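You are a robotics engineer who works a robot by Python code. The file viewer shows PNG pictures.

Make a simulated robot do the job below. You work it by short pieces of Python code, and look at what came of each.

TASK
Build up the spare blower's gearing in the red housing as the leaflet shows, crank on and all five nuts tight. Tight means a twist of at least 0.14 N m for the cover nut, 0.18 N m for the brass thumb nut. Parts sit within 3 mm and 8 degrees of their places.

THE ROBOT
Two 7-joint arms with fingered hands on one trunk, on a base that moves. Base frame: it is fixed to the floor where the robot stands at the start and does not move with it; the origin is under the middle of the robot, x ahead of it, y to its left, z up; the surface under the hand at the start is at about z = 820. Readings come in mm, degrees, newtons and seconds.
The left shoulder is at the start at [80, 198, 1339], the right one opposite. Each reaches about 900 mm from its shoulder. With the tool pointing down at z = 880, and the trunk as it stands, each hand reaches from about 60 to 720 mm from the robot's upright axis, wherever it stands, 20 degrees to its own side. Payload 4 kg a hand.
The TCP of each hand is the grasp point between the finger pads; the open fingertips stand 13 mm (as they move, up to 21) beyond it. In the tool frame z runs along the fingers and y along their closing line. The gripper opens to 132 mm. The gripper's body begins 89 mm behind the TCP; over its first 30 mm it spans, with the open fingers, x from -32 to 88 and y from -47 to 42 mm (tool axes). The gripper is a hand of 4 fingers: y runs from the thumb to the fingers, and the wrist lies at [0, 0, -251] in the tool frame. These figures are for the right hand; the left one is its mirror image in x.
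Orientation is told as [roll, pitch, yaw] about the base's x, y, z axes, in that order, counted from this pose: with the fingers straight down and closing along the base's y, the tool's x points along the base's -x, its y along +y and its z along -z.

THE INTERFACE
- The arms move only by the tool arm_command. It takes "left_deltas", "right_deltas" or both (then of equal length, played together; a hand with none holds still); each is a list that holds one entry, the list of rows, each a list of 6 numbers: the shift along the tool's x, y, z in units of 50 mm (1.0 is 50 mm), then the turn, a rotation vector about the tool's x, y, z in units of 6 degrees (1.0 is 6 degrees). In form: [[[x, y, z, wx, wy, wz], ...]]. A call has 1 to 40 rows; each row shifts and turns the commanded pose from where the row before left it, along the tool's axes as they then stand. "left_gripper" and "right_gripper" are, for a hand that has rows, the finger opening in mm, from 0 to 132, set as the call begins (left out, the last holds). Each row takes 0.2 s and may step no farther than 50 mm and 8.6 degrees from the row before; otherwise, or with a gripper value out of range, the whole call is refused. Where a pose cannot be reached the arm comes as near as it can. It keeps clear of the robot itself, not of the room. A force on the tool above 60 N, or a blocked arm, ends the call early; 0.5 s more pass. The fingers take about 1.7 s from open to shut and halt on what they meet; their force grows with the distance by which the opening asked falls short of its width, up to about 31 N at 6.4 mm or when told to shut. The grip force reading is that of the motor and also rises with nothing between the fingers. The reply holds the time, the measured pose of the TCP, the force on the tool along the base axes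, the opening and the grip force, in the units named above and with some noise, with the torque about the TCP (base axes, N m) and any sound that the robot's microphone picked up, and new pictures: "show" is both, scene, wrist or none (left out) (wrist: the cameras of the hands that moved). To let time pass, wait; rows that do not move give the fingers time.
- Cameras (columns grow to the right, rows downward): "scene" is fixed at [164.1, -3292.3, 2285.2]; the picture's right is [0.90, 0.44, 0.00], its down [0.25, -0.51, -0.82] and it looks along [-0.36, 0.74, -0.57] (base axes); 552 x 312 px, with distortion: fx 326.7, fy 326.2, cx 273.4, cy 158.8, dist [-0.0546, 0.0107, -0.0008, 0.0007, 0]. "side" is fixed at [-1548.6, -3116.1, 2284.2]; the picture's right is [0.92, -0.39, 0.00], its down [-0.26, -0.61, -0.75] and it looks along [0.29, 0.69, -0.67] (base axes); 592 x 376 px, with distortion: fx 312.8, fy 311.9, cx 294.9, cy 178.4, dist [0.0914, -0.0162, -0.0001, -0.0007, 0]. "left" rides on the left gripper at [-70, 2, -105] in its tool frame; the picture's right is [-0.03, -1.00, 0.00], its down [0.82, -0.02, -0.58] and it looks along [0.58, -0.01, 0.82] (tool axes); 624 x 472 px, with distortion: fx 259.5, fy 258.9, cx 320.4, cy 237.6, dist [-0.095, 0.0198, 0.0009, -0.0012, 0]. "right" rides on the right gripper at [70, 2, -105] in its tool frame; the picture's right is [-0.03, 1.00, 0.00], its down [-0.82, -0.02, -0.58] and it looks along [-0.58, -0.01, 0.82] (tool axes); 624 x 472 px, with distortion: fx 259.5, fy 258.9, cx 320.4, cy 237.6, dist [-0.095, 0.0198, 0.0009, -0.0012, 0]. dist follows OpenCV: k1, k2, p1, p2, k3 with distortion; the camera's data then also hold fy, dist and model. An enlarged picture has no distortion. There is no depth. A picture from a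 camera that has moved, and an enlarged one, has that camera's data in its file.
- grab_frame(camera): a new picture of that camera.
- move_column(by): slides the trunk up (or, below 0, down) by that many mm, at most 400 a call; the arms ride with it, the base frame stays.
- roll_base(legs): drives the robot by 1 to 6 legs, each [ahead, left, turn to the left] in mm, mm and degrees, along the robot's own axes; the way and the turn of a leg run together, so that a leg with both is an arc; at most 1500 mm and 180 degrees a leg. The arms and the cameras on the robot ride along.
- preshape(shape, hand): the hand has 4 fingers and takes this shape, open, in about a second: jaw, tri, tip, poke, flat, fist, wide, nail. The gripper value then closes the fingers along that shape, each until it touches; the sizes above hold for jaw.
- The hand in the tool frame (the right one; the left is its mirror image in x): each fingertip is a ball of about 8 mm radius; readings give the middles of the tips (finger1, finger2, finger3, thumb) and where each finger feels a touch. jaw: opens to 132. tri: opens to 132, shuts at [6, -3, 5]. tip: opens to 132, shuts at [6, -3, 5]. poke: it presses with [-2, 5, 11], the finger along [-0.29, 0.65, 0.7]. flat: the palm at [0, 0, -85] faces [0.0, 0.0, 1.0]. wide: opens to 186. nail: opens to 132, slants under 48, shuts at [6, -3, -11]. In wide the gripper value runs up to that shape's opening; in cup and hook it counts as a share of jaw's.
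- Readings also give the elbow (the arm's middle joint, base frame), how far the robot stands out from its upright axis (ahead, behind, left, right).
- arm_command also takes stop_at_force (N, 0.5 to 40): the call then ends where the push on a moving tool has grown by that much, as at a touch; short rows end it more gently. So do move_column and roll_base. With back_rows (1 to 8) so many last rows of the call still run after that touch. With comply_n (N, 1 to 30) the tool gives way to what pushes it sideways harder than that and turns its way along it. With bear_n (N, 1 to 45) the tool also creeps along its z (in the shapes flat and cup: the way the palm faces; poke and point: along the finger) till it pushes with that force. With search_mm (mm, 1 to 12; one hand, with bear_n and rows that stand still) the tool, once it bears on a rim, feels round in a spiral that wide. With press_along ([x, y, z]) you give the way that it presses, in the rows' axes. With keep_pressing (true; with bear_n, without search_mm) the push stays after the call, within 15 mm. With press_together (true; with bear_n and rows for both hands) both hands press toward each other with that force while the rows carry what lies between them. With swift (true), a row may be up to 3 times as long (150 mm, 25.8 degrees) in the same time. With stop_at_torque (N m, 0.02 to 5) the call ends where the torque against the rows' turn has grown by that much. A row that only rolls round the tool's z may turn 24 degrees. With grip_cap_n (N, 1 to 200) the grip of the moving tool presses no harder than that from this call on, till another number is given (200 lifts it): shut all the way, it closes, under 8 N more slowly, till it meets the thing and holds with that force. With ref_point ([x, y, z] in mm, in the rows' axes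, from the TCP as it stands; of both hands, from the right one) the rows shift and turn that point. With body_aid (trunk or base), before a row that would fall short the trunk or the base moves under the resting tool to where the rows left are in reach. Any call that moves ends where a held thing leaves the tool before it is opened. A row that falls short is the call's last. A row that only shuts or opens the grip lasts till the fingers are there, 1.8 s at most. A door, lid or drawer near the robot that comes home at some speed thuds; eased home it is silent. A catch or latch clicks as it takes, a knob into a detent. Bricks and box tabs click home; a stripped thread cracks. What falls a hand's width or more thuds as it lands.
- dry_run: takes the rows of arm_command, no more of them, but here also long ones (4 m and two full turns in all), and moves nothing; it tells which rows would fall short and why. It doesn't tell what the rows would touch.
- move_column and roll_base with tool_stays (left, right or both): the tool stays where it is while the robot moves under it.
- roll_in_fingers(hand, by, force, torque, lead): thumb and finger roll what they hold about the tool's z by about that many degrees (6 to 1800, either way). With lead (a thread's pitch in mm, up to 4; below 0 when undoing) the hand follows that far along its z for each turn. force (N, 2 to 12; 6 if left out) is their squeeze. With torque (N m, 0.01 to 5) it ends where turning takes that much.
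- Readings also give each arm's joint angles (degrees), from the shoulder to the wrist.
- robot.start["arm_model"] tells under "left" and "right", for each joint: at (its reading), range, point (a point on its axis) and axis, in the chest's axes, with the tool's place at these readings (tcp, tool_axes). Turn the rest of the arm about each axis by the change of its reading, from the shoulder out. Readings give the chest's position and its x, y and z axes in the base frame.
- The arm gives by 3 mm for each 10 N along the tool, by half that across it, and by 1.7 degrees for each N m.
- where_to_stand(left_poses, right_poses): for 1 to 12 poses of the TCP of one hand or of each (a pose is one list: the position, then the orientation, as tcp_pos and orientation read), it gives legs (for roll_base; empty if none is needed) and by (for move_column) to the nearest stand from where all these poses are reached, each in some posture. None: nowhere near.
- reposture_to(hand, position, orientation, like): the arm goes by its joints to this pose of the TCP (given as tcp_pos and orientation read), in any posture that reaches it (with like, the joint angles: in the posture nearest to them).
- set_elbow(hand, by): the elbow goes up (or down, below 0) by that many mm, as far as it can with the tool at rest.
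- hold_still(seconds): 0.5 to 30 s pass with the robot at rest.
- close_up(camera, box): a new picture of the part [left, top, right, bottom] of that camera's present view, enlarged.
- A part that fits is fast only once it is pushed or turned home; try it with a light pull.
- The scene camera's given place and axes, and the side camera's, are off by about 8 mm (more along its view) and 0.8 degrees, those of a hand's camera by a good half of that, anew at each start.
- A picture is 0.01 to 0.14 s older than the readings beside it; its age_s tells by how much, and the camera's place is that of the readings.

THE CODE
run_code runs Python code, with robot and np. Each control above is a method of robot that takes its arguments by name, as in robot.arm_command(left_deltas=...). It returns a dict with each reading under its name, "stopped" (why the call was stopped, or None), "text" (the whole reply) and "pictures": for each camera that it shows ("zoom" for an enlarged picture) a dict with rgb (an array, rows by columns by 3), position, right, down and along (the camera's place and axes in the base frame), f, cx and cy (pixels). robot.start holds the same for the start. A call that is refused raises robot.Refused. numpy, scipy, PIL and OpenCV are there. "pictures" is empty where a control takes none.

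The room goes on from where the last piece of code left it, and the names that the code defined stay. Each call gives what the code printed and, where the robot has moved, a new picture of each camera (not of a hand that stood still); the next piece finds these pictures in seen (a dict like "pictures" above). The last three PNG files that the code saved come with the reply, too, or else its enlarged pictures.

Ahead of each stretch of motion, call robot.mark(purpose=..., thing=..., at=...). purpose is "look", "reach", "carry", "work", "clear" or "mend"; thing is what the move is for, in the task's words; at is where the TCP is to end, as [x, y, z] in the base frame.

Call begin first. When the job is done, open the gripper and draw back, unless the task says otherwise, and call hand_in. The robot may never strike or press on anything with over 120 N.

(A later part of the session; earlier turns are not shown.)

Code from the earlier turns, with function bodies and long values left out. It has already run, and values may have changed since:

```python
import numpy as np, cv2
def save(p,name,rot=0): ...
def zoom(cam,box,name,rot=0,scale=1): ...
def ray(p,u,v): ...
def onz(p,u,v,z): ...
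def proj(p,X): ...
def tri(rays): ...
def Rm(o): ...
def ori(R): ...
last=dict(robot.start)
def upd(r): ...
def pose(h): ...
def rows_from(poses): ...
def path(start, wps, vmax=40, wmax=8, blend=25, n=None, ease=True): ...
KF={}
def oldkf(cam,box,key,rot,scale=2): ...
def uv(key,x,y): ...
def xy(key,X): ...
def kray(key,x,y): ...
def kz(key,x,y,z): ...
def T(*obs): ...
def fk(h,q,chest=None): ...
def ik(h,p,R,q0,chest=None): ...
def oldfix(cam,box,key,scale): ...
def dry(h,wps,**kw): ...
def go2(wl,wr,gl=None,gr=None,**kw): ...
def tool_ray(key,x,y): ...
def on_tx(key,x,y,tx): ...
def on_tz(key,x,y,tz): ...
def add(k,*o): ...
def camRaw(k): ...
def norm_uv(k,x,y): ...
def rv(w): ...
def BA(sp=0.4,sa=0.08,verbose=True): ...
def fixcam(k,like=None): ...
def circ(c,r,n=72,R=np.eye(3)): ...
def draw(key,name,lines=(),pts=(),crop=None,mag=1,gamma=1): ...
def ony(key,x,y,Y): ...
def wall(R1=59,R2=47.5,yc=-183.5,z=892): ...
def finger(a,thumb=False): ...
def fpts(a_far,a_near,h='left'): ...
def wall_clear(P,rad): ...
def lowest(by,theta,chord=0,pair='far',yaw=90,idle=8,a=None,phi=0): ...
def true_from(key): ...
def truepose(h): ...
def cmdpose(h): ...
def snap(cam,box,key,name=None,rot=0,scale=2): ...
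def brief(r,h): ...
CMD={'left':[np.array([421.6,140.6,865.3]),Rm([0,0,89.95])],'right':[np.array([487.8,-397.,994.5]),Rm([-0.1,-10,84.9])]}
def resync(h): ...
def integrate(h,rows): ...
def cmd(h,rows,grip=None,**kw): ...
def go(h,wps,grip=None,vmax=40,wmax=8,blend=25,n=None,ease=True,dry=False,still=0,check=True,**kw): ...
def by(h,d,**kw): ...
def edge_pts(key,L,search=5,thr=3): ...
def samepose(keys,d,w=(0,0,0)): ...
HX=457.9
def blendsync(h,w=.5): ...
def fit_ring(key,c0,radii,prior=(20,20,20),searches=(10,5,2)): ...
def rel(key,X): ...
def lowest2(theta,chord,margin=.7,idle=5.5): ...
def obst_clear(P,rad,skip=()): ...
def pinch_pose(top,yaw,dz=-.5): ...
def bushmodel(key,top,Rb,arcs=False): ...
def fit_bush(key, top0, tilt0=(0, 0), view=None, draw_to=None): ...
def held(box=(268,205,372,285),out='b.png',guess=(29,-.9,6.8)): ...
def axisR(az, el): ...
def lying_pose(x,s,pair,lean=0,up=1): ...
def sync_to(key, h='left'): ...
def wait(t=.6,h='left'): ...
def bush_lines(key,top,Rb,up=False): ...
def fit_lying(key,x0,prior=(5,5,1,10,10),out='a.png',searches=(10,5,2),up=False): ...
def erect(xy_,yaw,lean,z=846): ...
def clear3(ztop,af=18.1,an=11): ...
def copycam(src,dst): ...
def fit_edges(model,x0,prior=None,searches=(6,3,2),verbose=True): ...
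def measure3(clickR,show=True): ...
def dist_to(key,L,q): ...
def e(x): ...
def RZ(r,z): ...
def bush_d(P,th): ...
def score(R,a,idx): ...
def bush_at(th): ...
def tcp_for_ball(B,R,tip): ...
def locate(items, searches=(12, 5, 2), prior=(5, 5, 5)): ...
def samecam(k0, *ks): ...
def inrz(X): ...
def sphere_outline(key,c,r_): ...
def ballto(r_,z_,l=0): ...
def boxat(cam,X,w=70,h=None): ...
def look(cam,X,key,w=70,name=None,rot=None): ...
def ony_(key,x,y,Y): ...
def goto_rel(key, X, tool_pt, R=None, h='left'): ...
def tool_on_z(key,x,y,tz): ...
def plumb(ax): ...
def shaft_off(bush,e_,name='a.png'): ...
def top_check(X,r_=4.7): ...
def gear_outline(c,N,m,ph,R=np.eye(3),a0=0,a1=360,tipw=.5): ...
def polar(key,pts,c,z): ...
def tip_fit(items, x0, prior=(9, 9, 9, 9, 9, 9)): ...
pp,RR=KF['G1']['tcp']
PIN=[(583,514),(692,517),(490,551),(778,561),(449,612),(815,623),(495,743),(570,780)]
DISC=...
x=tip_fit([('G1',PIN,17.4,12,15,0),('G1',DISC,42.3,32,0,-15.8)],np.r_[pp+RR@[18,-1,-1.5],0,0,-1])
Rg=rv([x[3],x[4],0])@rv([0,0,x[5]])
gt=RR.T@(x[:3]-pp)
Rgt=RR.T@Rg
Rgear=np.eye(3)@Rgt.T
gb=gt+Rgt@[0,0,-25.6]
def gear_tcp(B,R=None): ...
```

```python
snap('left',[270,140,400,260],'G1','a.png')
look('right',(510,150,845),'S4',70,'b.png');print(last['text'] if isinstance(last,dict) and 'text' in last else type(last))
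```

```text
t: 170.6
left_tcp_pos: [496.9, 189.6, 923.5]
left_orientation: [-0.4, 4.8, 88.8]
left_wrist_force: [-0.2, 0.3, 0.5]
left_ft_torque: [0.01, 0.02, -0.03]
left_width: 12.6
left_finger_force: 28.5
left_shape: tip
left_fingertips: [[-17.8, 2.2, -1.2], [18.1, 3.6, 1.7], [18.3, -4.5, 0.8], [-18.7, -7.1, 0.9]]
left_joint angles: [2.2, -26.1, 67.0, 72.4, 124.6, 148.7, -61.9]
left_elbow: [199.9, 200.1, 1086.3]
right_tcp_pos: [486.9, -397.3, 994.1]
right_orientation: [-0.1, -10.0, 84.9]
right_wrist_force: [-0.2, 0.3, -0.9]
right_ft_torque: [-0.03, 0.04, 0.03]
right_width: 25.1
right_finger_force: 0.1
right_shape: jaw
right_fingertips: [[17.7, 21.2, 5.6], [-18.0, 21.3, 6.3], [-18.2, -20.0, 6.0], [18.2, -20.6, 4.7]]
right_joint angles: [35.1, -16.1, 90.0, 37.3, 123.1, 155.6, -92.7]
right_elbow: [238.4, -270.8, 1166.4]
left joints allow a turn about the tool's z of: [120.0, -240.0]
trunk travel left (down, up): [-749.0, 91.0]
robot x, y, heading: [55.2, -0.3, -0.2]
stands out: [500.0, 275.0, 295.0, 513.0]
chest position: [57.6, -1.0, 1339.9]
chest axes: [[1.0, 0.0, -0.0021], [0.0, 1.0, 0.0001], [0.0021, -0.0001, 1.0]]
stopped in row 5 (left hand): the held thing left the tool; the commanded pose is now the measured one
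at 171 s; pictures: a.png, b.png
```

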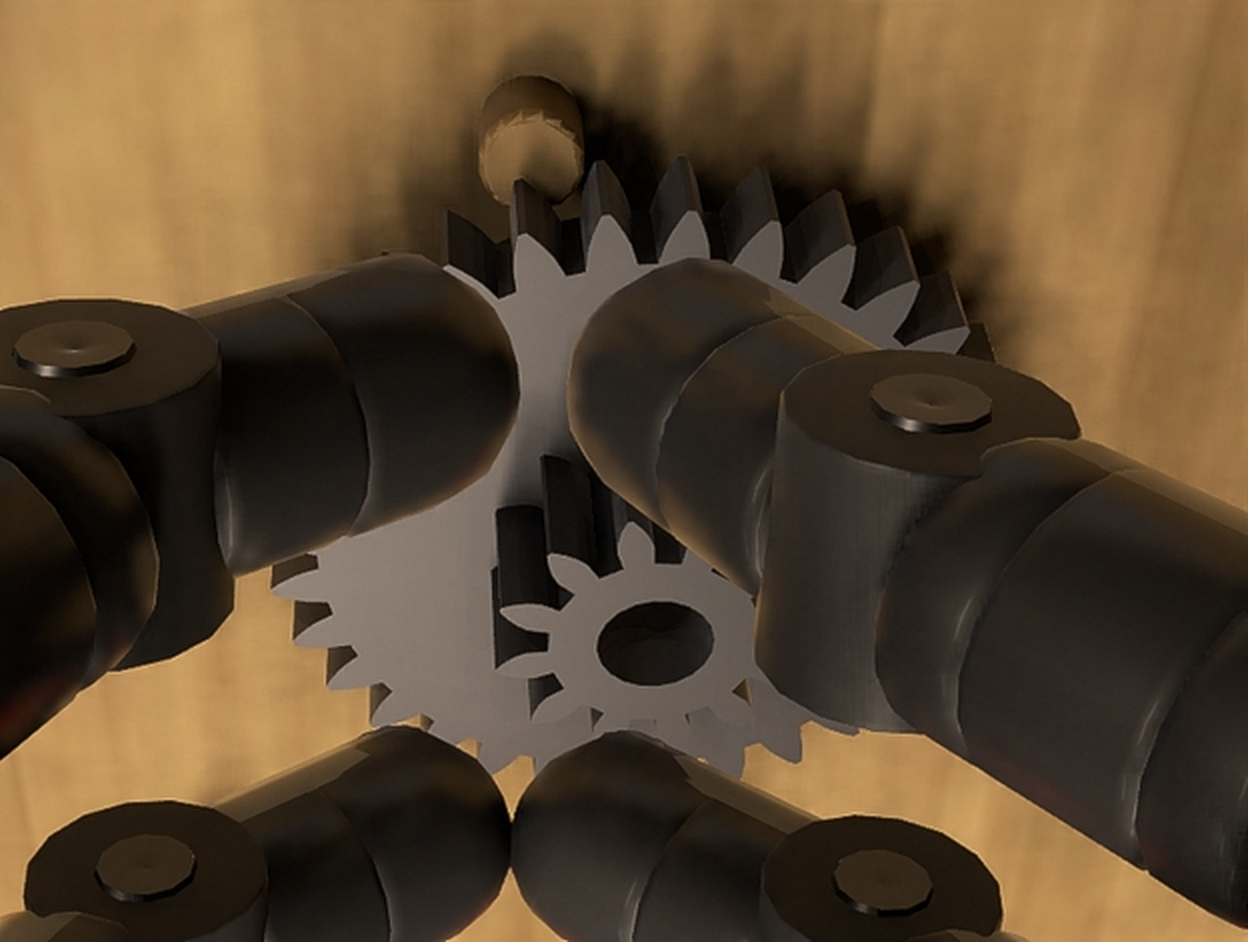

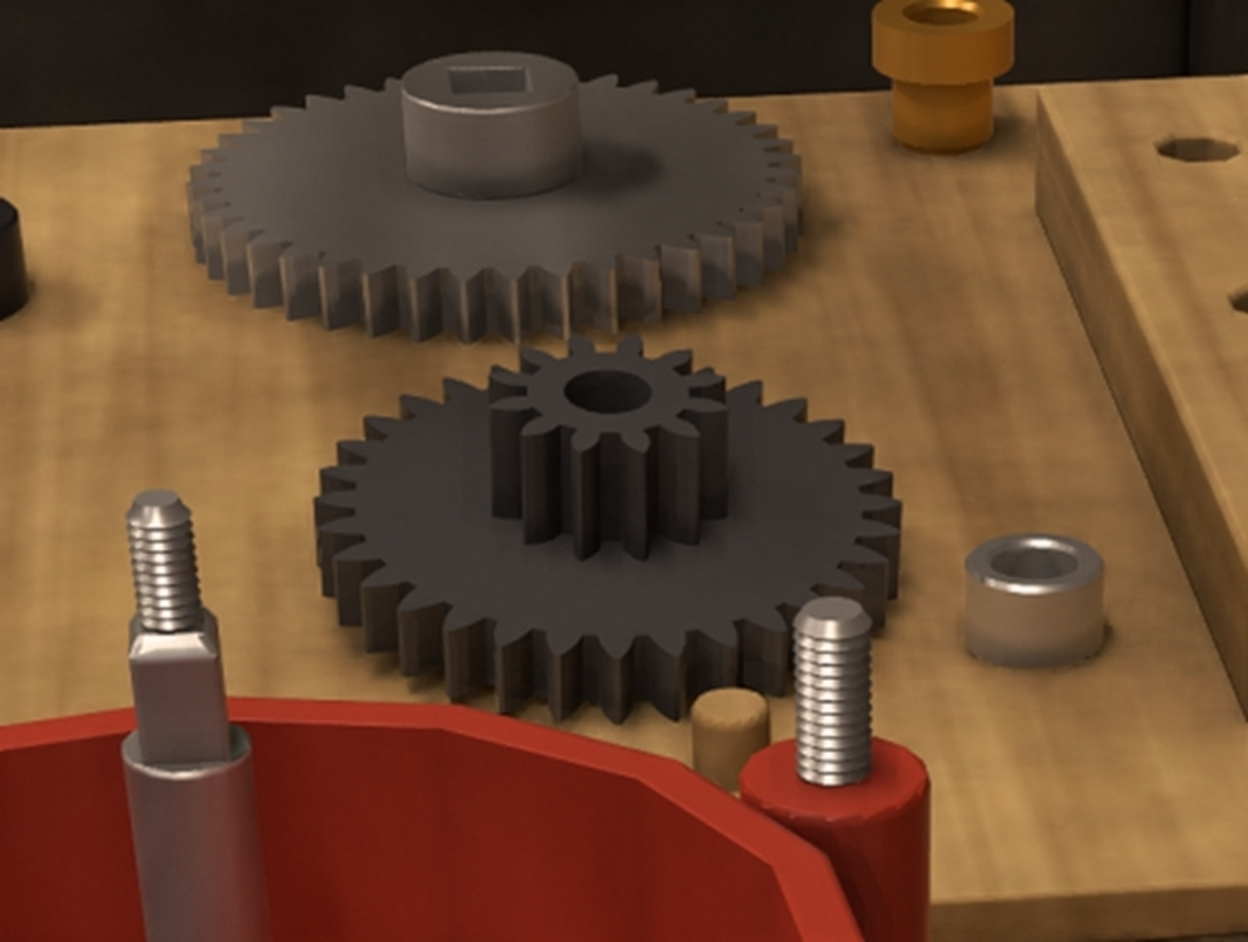

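```python
PIN=[(632,522),(548,557),(499,610),(497,667),(532,721),(750,725)]
DISC=[(692,212),(607,215),(521,234),(444,267),(778,222),(853,246),(919,283),(970,329),(271,592),(293,641),(328,687),(373,723),(493,774),(799,763),(859,733)]
c=kz('G1',656,643,857);print(c);polar('G1',PIN,c,857)
best=None
for ph in(-12,-8,-4,0,4,8,12):
  for k in range(3):
    items=[('G1',PIN,17.4,12,15,0),('G1',DISC,42.3,32,3.75*k,-15.8)]
    import io,contextlib
    with contextlib.redirect_stdout(io.StringIO()) as f_: x=tip_fit(items,np.r_[c,6,0,ph],prior=(9,9,2,9,9,30))
    rms=float(f_.getvalue().split()[-1])
    if best is None or rms<best[0]: best=(rms,k,x)
print(best);x=best[2];Rg=rv([x[3],x[4],0])@rv([0,0,x[5]])
draw('G1','a.png',[circ(x[:3],6.25,R=Rg),circ(x[:3],17.4,R=Rg),circ(x[:3]-Rg@[0,0,15.8],42.3,R=Rg),circ(x[:3]-Rg@[0,0,25.6],42.3,R=Rg)],gamma=.6)
draw('S4','b.png',[circ(x[:3],17.4,R=Rg),circ(x[:3]-Rg@[0,0,15.8],42.3,R=Rg),circ(x[:3]-Rg@[0,0,25.6],42.3,R=Rg)],gamma=.6)
print('lowest',circ(x[:3]-Rg@[0,0,25.6],42.3,R=Rg)[:,2].min())
```

```text
[513.13 142.68 857.  ]
15.7 102.0 | 16.2 136.6 | 17.3 165.4 | 17.3 -169.3 | 16.9 -140.6 | 15.8 -45.9 | 
(2.2, 0, array([512.94, 143.37, 858.05,   7.19,   1.25,  -2.94]))
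lowest 827.2932851181415
at 171 s; pictures: a.png, b.png
```

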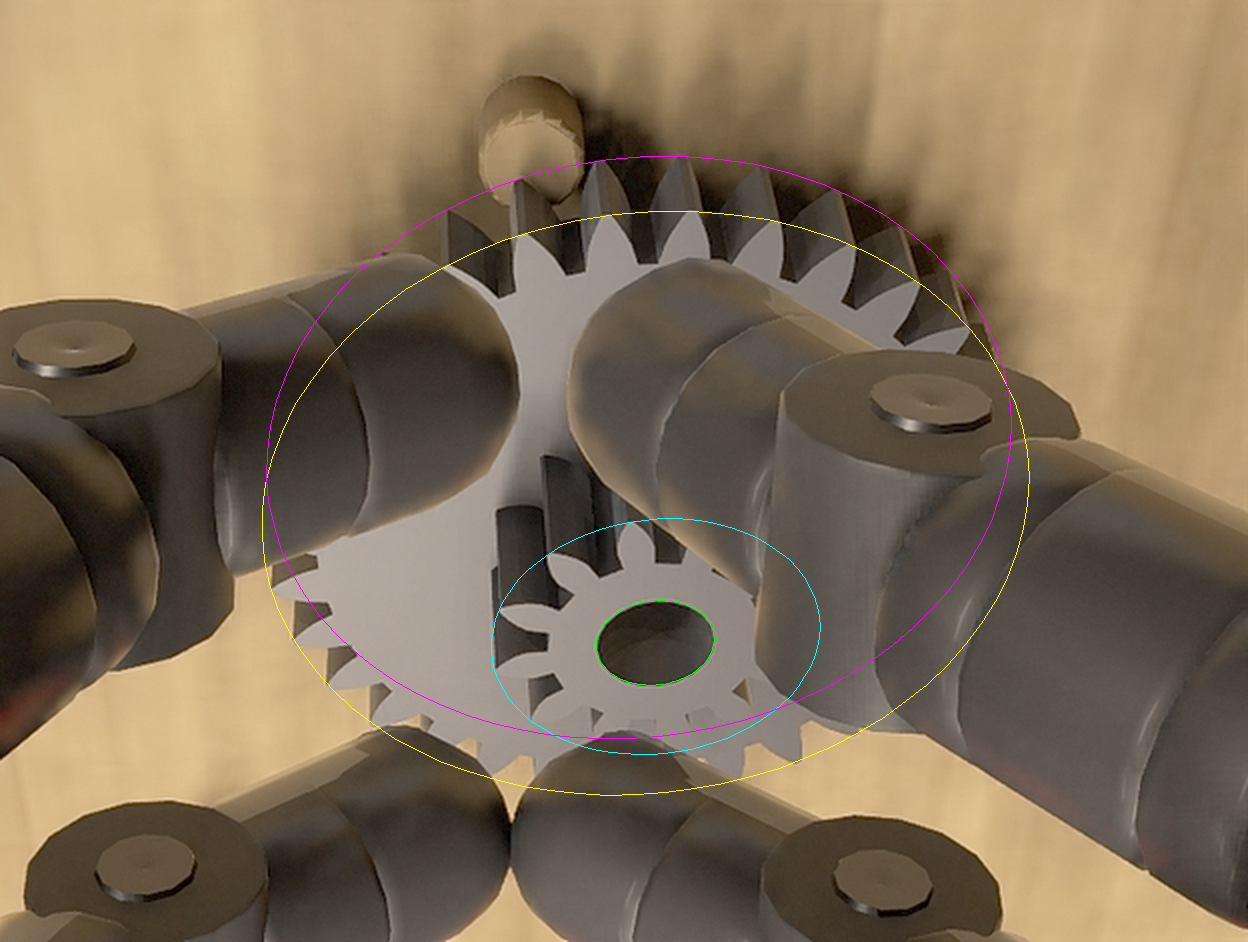

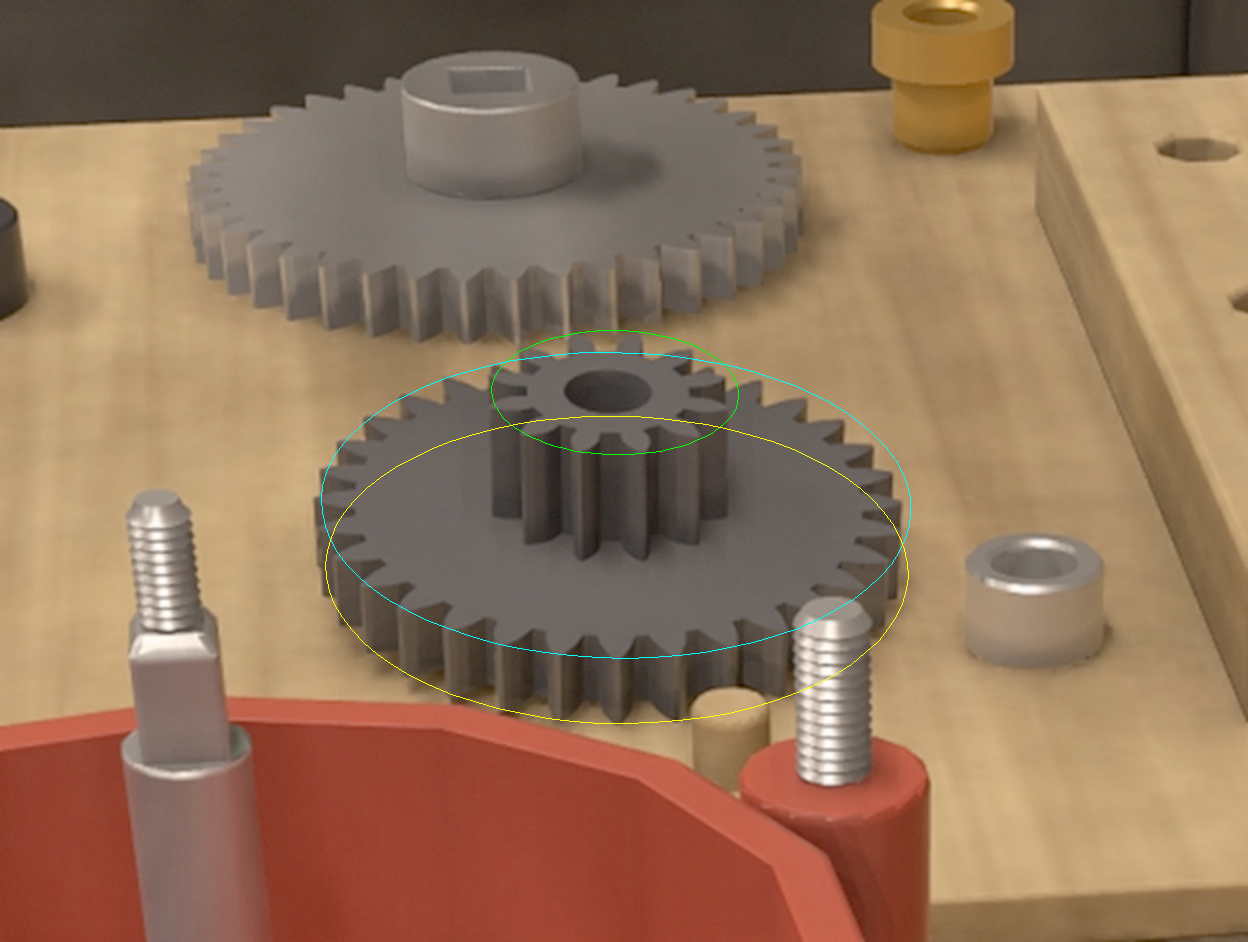

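```python
gx=x.copy();gc=np.array([512.6,143.4,858.2]);Rh=Rg@Rm([0,-6,90]);print(ori(Rh),'near tip height vs far',(Rg.T@Rh@[-36,0,0])[2])
robot.mark(purpose='mend',thing='dark compound gear',at=[512,162,858])
p=goto_rel('G1',gc-Rg@[0,0,5.0],(18,-.3,5),Rh);print(p)
go('left',[(p+Rg@[0,0,26],Rh),(p+Rg@[0,0,1],Rh)],grip=42,vmax=18,blend=6,still=2)
snap('left',[250,180,394,300],'G1');pp,RR=KF['G1']['tcp']
c=fit_edges(lambda z:[('G1',circ(z,6.25,R=Rg))],gc,(5,5,.05),(15,6,2));print(RR.T@(c-pp),RR.T@(c-Rg@[0,0,5]-pp))
draw('G1','a.png',[circ(c,6.25,R=Rg),circ(c,17.4,R=Rg),circ(c-Rg@[0,0,15.8],42.3,R=Rg)],gamma=.7)
look('right',(512,143,850),'S4',55,'b.png');
```

```text
[  1.66 -13.11  86.79] near tip height vs far 3.763024677635525
[513.21 160.52 863.56]
t 172.7 stop: None | left [512.7, 160.2, 863.0] [1.4, -12.9, 87.0] F [0.2, 0.3, 1.0] T [0.01, 0.03, 0.0] w 40.6 gf 0.1
   > left_mean force: [-0.35, 0.33, -0.27]
   > right_mean force: [0.0, 0.19, 0.48]
   cmd [513.23 160.39 864.55] [  1.66 -13.11  86.79] cam [511.85 160.66 862.57] tips [[-18.0, 29.5, 5.0], [18.0, 29.1, 6.2], [18.7, -28.8, 4.7], [-17.9, -29.2, 5.5]]
   fit [511.6  145.65 858.16] inliers 46 / 73
[15.61 -0.53  0.88] [16.14 -0.51  5.85]
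at 173 s; pictures: scene, left, side, a.png, b.png
```

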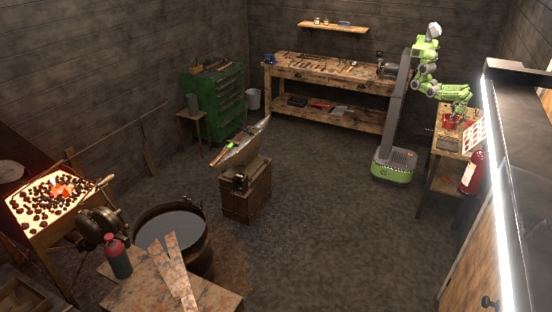

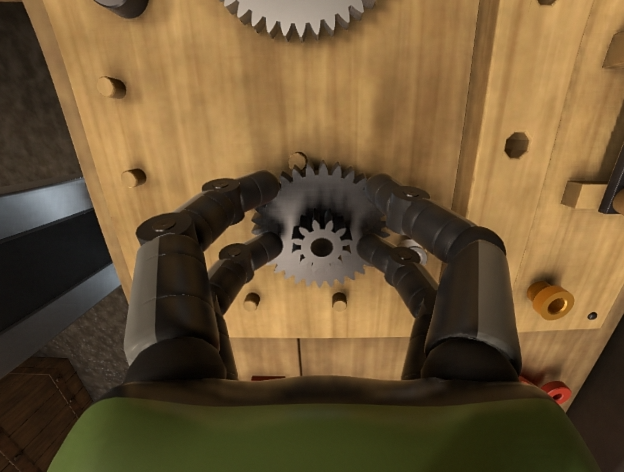

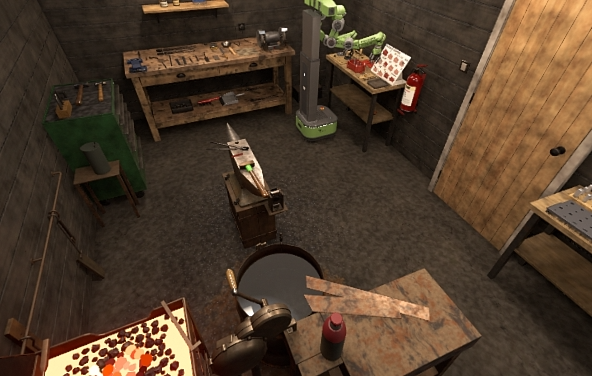

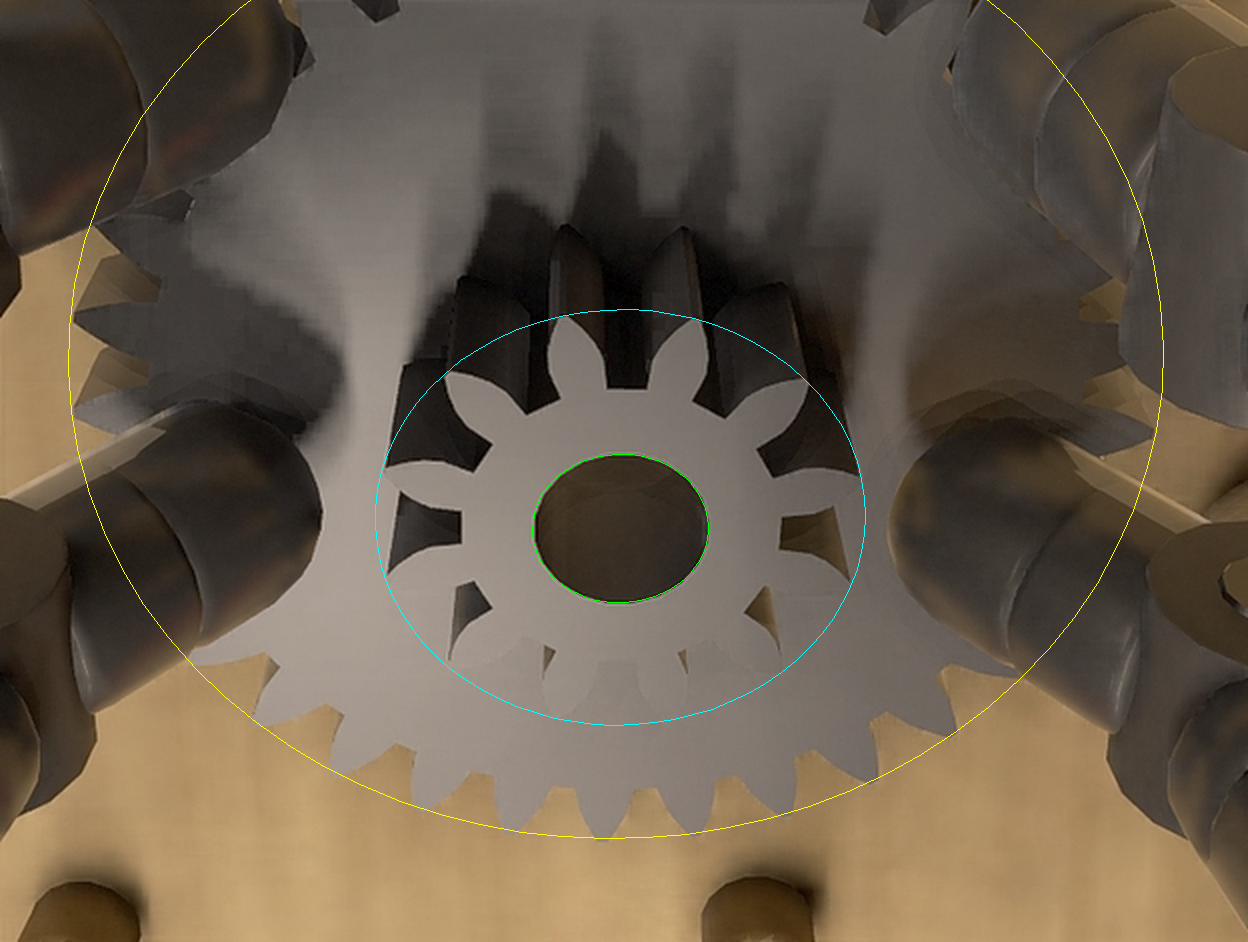

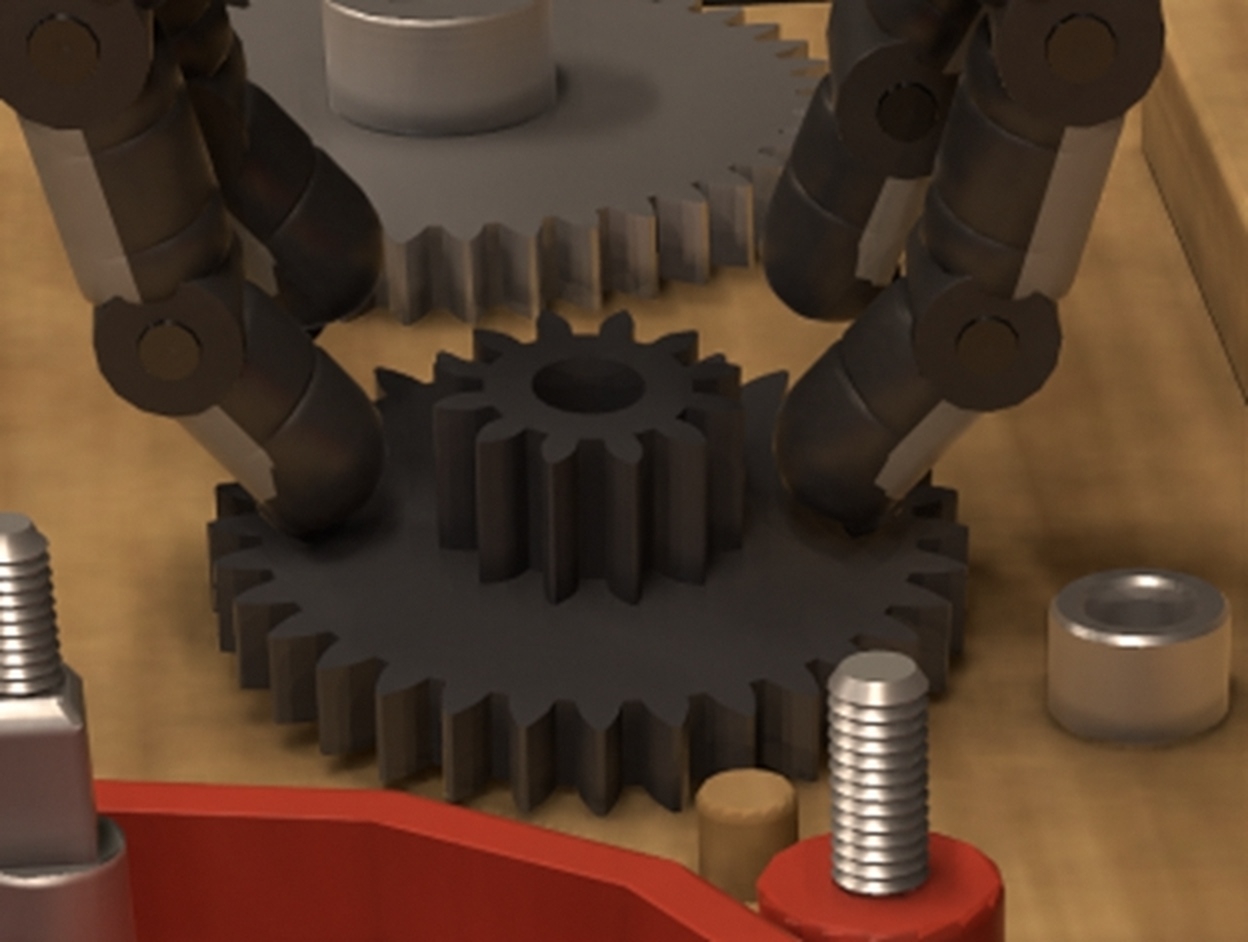

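```python
cmd('left',[[-2.2/50,-.5/50,1.2/50,0,0,0],[0.]*6])
cmd('left',[[0.]*6]*5,0,grip_cap_n=200)
def gear_now(name='a.png'):
    snap('left',[250,180,394,300],'G1');pp,RR=KF['G1']['tcp'];Rgn=RR@Rgt
    c=fit_edges(lambda z:[('G1',circ(z,6.25,R=Rgn))],pp+RR@[17.5,-.5,-.5],(5,5,.05),(15,6,2),verbose=False);print('bore in tool',RR.T@(c-pp),'px',xy('G1',c))
    draw('G1',name,[circ(c,6.25,R=Rgn),circ(c,17.4,R=Rgn),circ(c-Rgn@[0,0,15.8],42.3,R=Rgn)],gamma=.7)
Rgt=Rm([0,-6,90]).T
gear_now('a.png')
cmd('left',[[0,0,1.3/50,0,0,0]]*2+[[0.]*6]*3)
gear_now('c.png')
look('right',(512,143,850),'S4',55,'b.png');
```

```text
t 173.3 stop: None | left [513.2, 162.0, 862.0] [1.4, -12.8, 87.0] F [0.1, 0.8, 0.0] T [0.01, 0.02, 0.02] w 40.6 gf 0.1
   cmd [513.83 162.78 863.87] [  1.66 -13.11  86.79] cam [513.8  163.24 862.48] tips [[-18.0, 29.5, 5.0], [18.0, 29.1, 6.2], [18.7, -28.8, 4.7], [-17.9, -29.2, 5.5]]
t 179.3 stop: None | left [513.2, 161.5, 860.5] [1.4, -12.9, 87.0] F [-1.3, -0.7, -2.3] T [0.01, 0.01, -0.02] w 5.2 gf 31.3
   > left_mean force: [-0.18, -0.38, -1.36]
   > left_touch: [-, [18.8, 16.3, 4.0], [17.6, -16.7, 4.1], -]
   > right_mean force: [0.0, -0.07, 0.02]
   cmd [513.83 162.78 863.87] [  1.66 -13.11  86.79] cam [511.75 163.63 860.94] tips [[-17.5, 6.1, 4.6], [17.8, 19.4, 3.5], [18.5, -19.6, 4.1], [-17.5, -2.0, 3.7]]
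bore in tool [18.28  0.43 -0.62] px [606.2  572.24]
t 180.4 stop: None | left [512.5, 161.6, 861.7] [1.3, -12.8, 87.0] F [1.3, -1.0, 1.8] T [-0.01, -0.03, 0.01] w 5.3 gf 31.1
   > left_mean force: [1.21, -0.85, 2.25]
   > left_touch: [-, [18.0, 15.4, 4.1], [17.6, -16.0, 3.7], -]
   > right_mean force: [0.09, -0.07, 0.2]
   cmd [513.79 163.37 861.33] [  1.66 -13.11  86.79] cam [513.16 163.09 861.51] tips [[-17.5, 6.1, 4.6], [17.8, 19.4, 3.5], [18.5, -19.6, 4.1], [-17.5, -2.0, 3.7]]
bore in tool [18.62  0.19 -0.7 ] px [609.49 576.8 ]
at 180 s; pictures: scene, left, side, a.png, c.png, b.png
```

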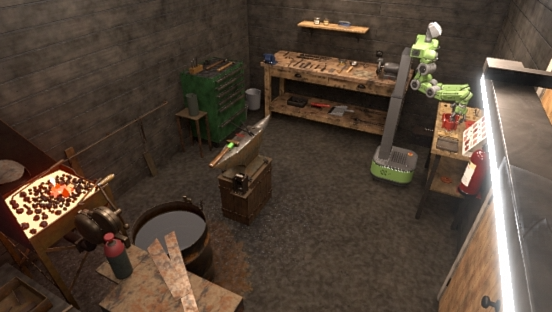

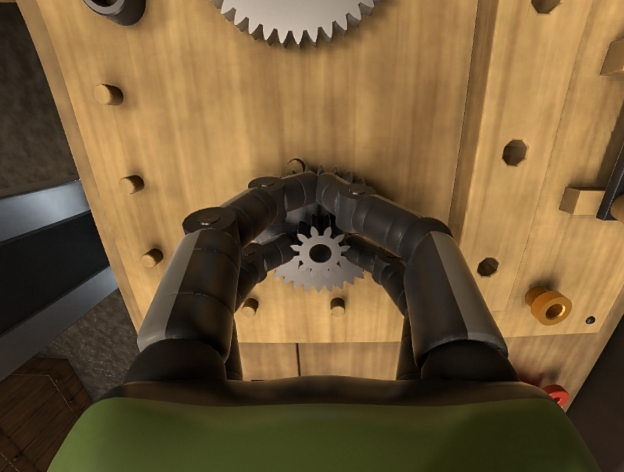

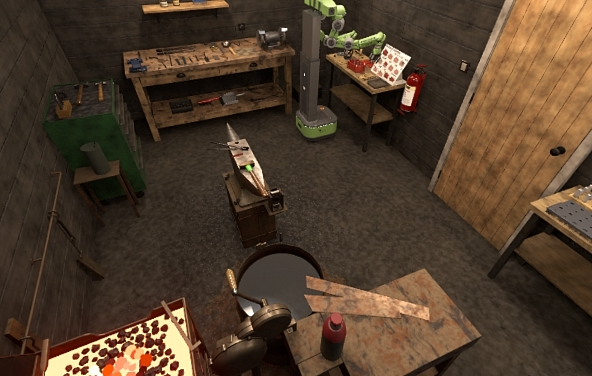

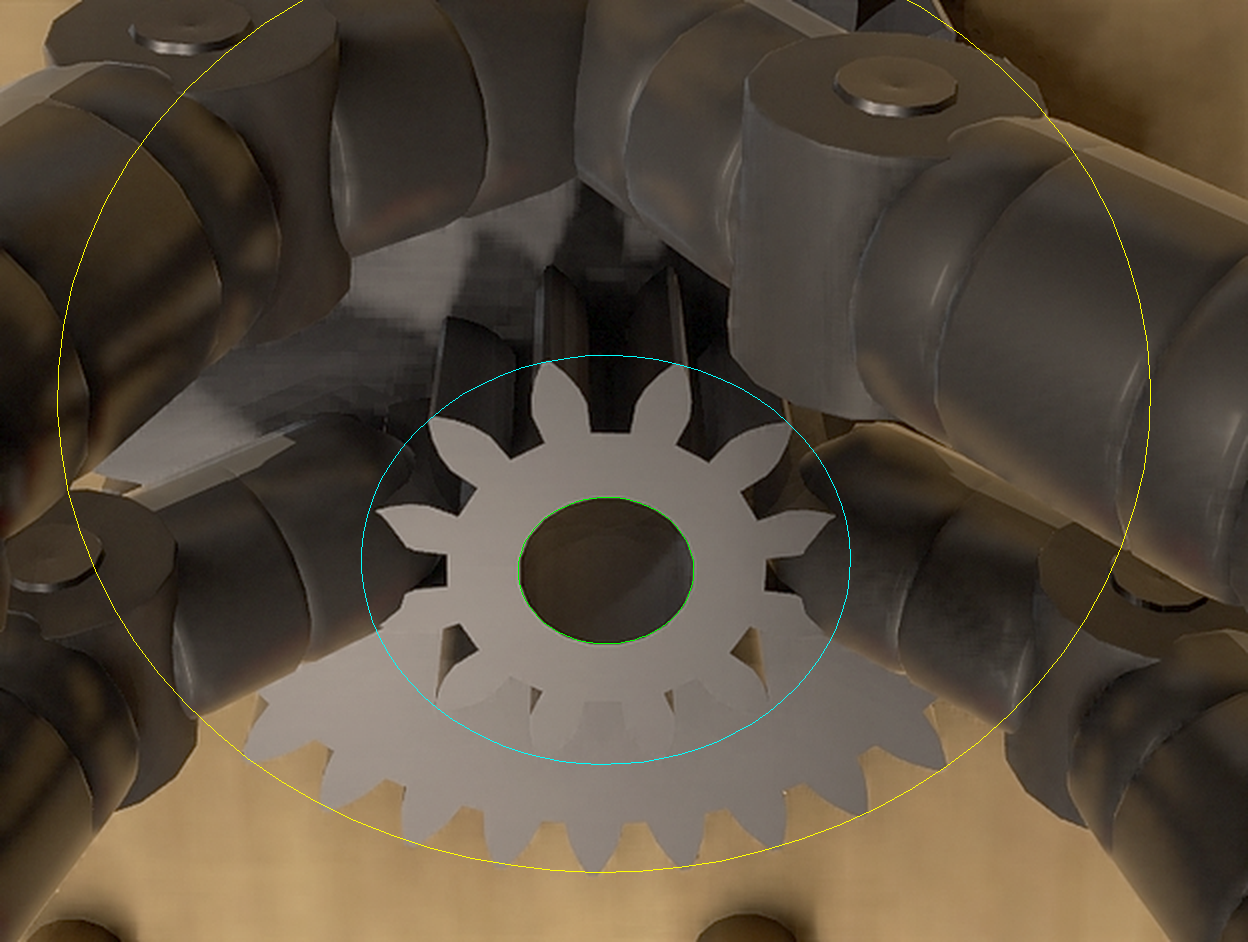

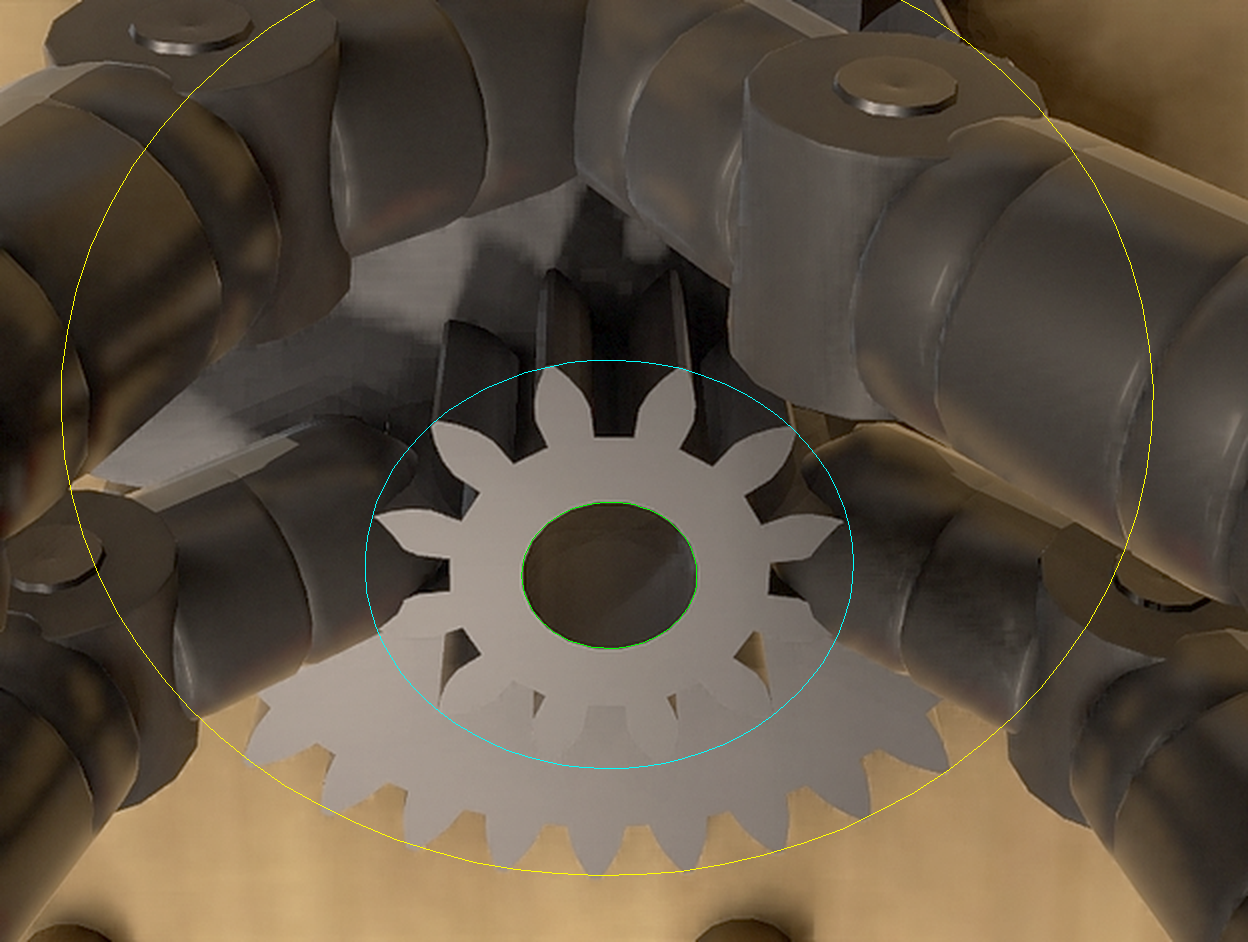

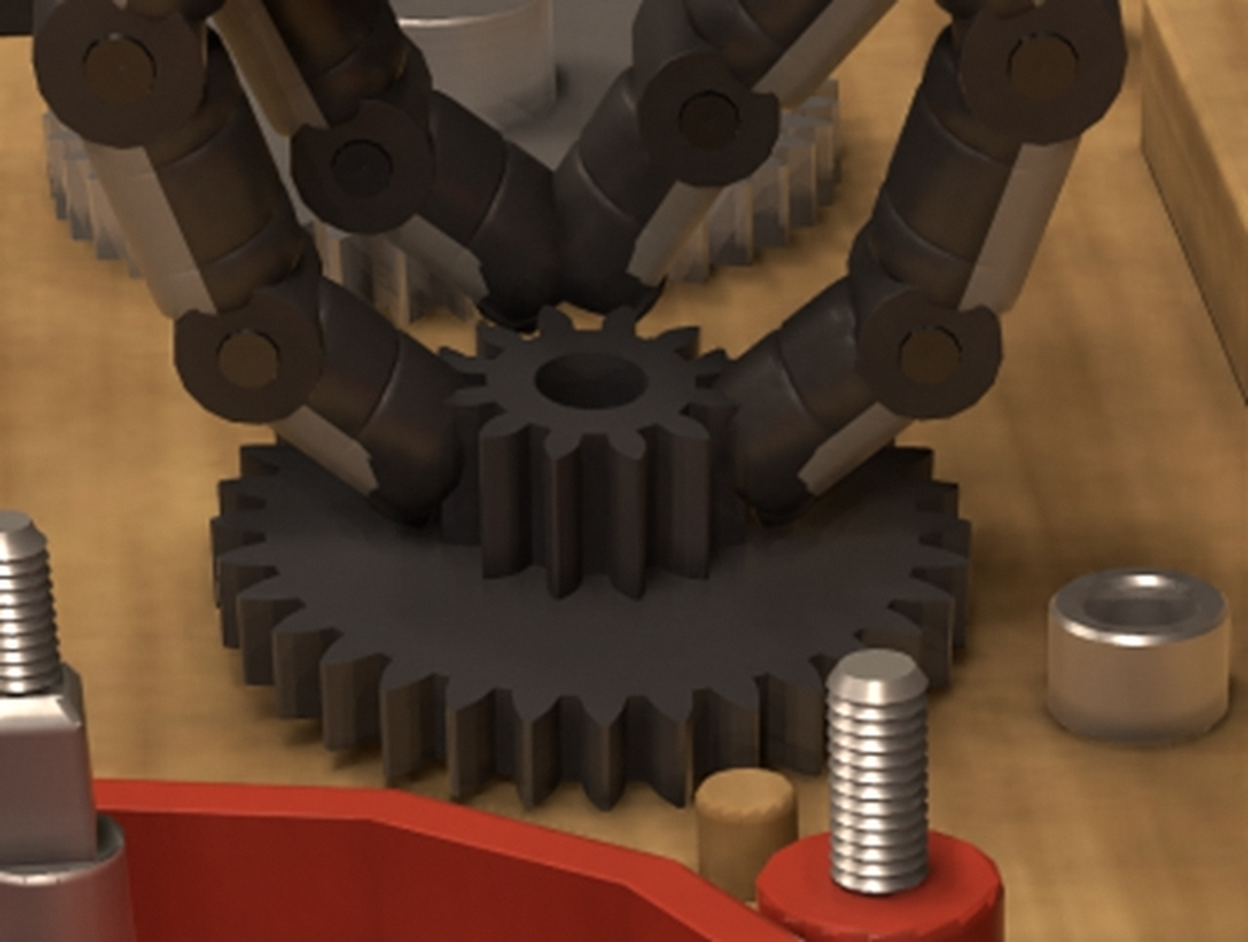

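```python
cmd('left',[[0,0,1.5/50,0,0,0]]*2+[[0.]*6]*3)
gear_now('a.png')
look('right',(512,143,850),'S4',55,'b.png');
```

```text
t 181.5 stop: None | left [512.8, 162.3, 860.1] [1.3, -12.8, 87.0] F [-0.4, -1.4, 5.6] T [-0.11, 0.01, -0.04] w 5.3 gf 31.1
   > left_mean force: [-0.34, -1.13, 5.84]
   > left_touch: [-, [19.4, 15.7, 4.1], [17.5, -15.9, 4.4], -]
   > right_mean force: [0.2, 0.36, -0.11]
   cmd [513.74 164.06 858.41] [  1.66 -13.11  86.79] cam [513.56 163.7  860.42] tips [[-17.5, 6.1, 4.6], [17.8, 19.4, 3.5], [18.5, -19.6, 4.1], [-17.5, -2.0, 3.7]]
bore in tool [19.18  0.24 -0.85] px [608.61 584.19]
at 182 s; pictures: scene, side, a.png, b.png
```

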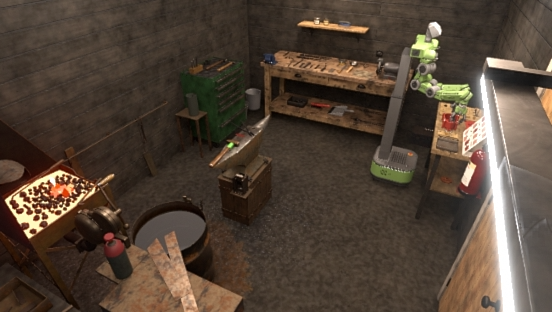

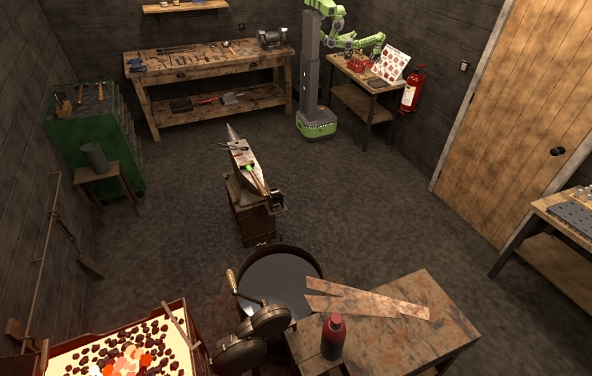

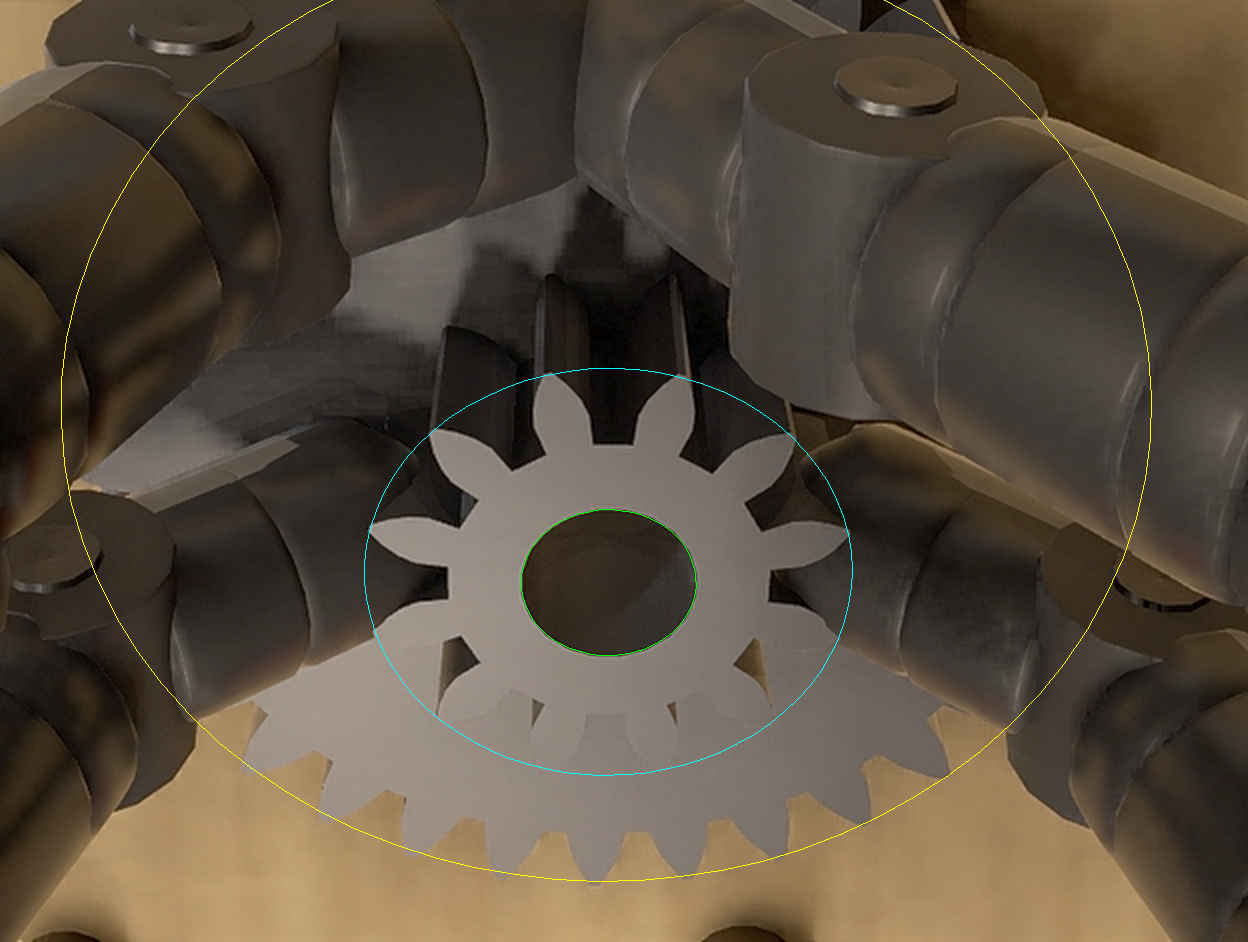

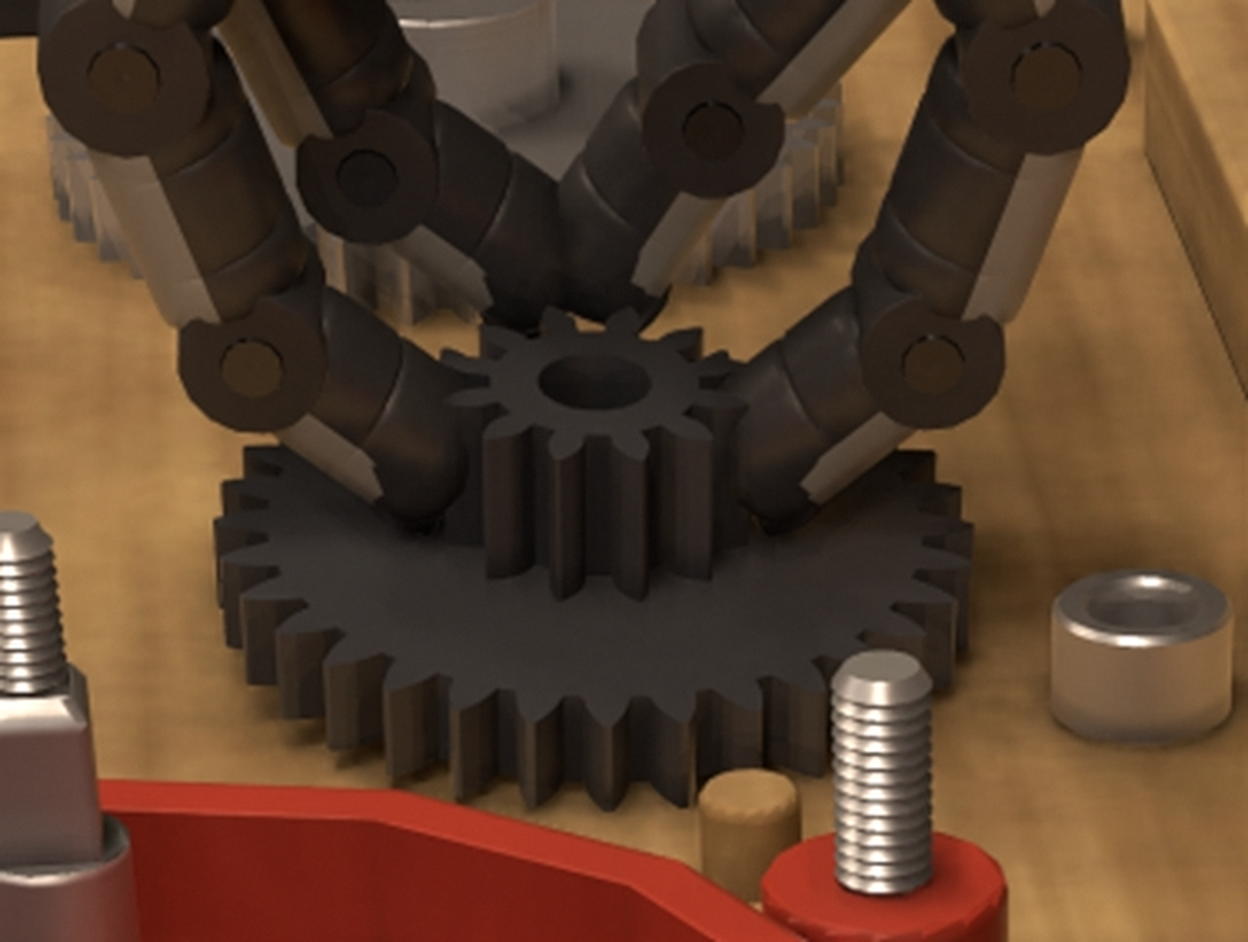

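```python
robot.mark(purpose='carry',thing='dark compound gear',at=[458,-139,882])
Rlev=Rm([0,-6,90]);gt=np.array([17.8,0.3,0.]);c0=CMD['left'][0]+CMD['left'][1]@gt
go('left',[(c0+[0,0,10]-CMD['left'][1]@gt,None),(c0+[0,-2,18]-Rlev@gt,Rlev)],vmax=5,wmax=3,blend=3,still=1)
gear_now('a.png');wait(1.2);gear_now('c.png')
look('right',(512,143,860),'S4',55,'b.png');
```

```text
t 183.2 stop: None | left [513.3, 161.9, 871.6] [0.1, -5.8, 90.1] F [0.7, -0.9, -4.3] T [0.09, -0.01, 0.01] w 5.3 gf 30.9
   > left_touch: [-, [17.6, 16.0, 4.2], [18.4, -16.1, 4.2], -]
   cmd [512.77 162.46 874.25] [ 0. -6. 90.] cam [512.41 164.05 871.58] tips [[-17.5, 6.1, 4.6], [17.8, 19.4, 3.5], [18.5, -19.6, 4.1], [-17.5, -2.0, 3.7]]
bore in tool [18.83  0.22 -0.62] px [609.12 578.26]
t 184.4 stop: None | left [513.5, 161.8, 871.6] [0.1, -5.9, 90.0] F [0.1, 0.6, -3.7] T [0.05, 0.0, -0.01] w 5.3 gf 31.4
   > left_mean force: [-0.24, 0.14, -4.06]
   > left_touch: [-, [18.2, 15.6, 3.8], [18.3, -16.4, 3.9], -]
   > right_mean force: [-0.29, 0.0, 0.02]
   tips [[-17.5, 6.1, 4.6], [17.8, 19.4, 3.5], [18.5, -19.6, 4.1], [-17.5, -2.0, 3.7]]
bore in tool [18.83  0.22 -0.61] px [609.02 578.32]
at 184 s; pictures: scene, left, side, a.png, c.png, b.png
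```

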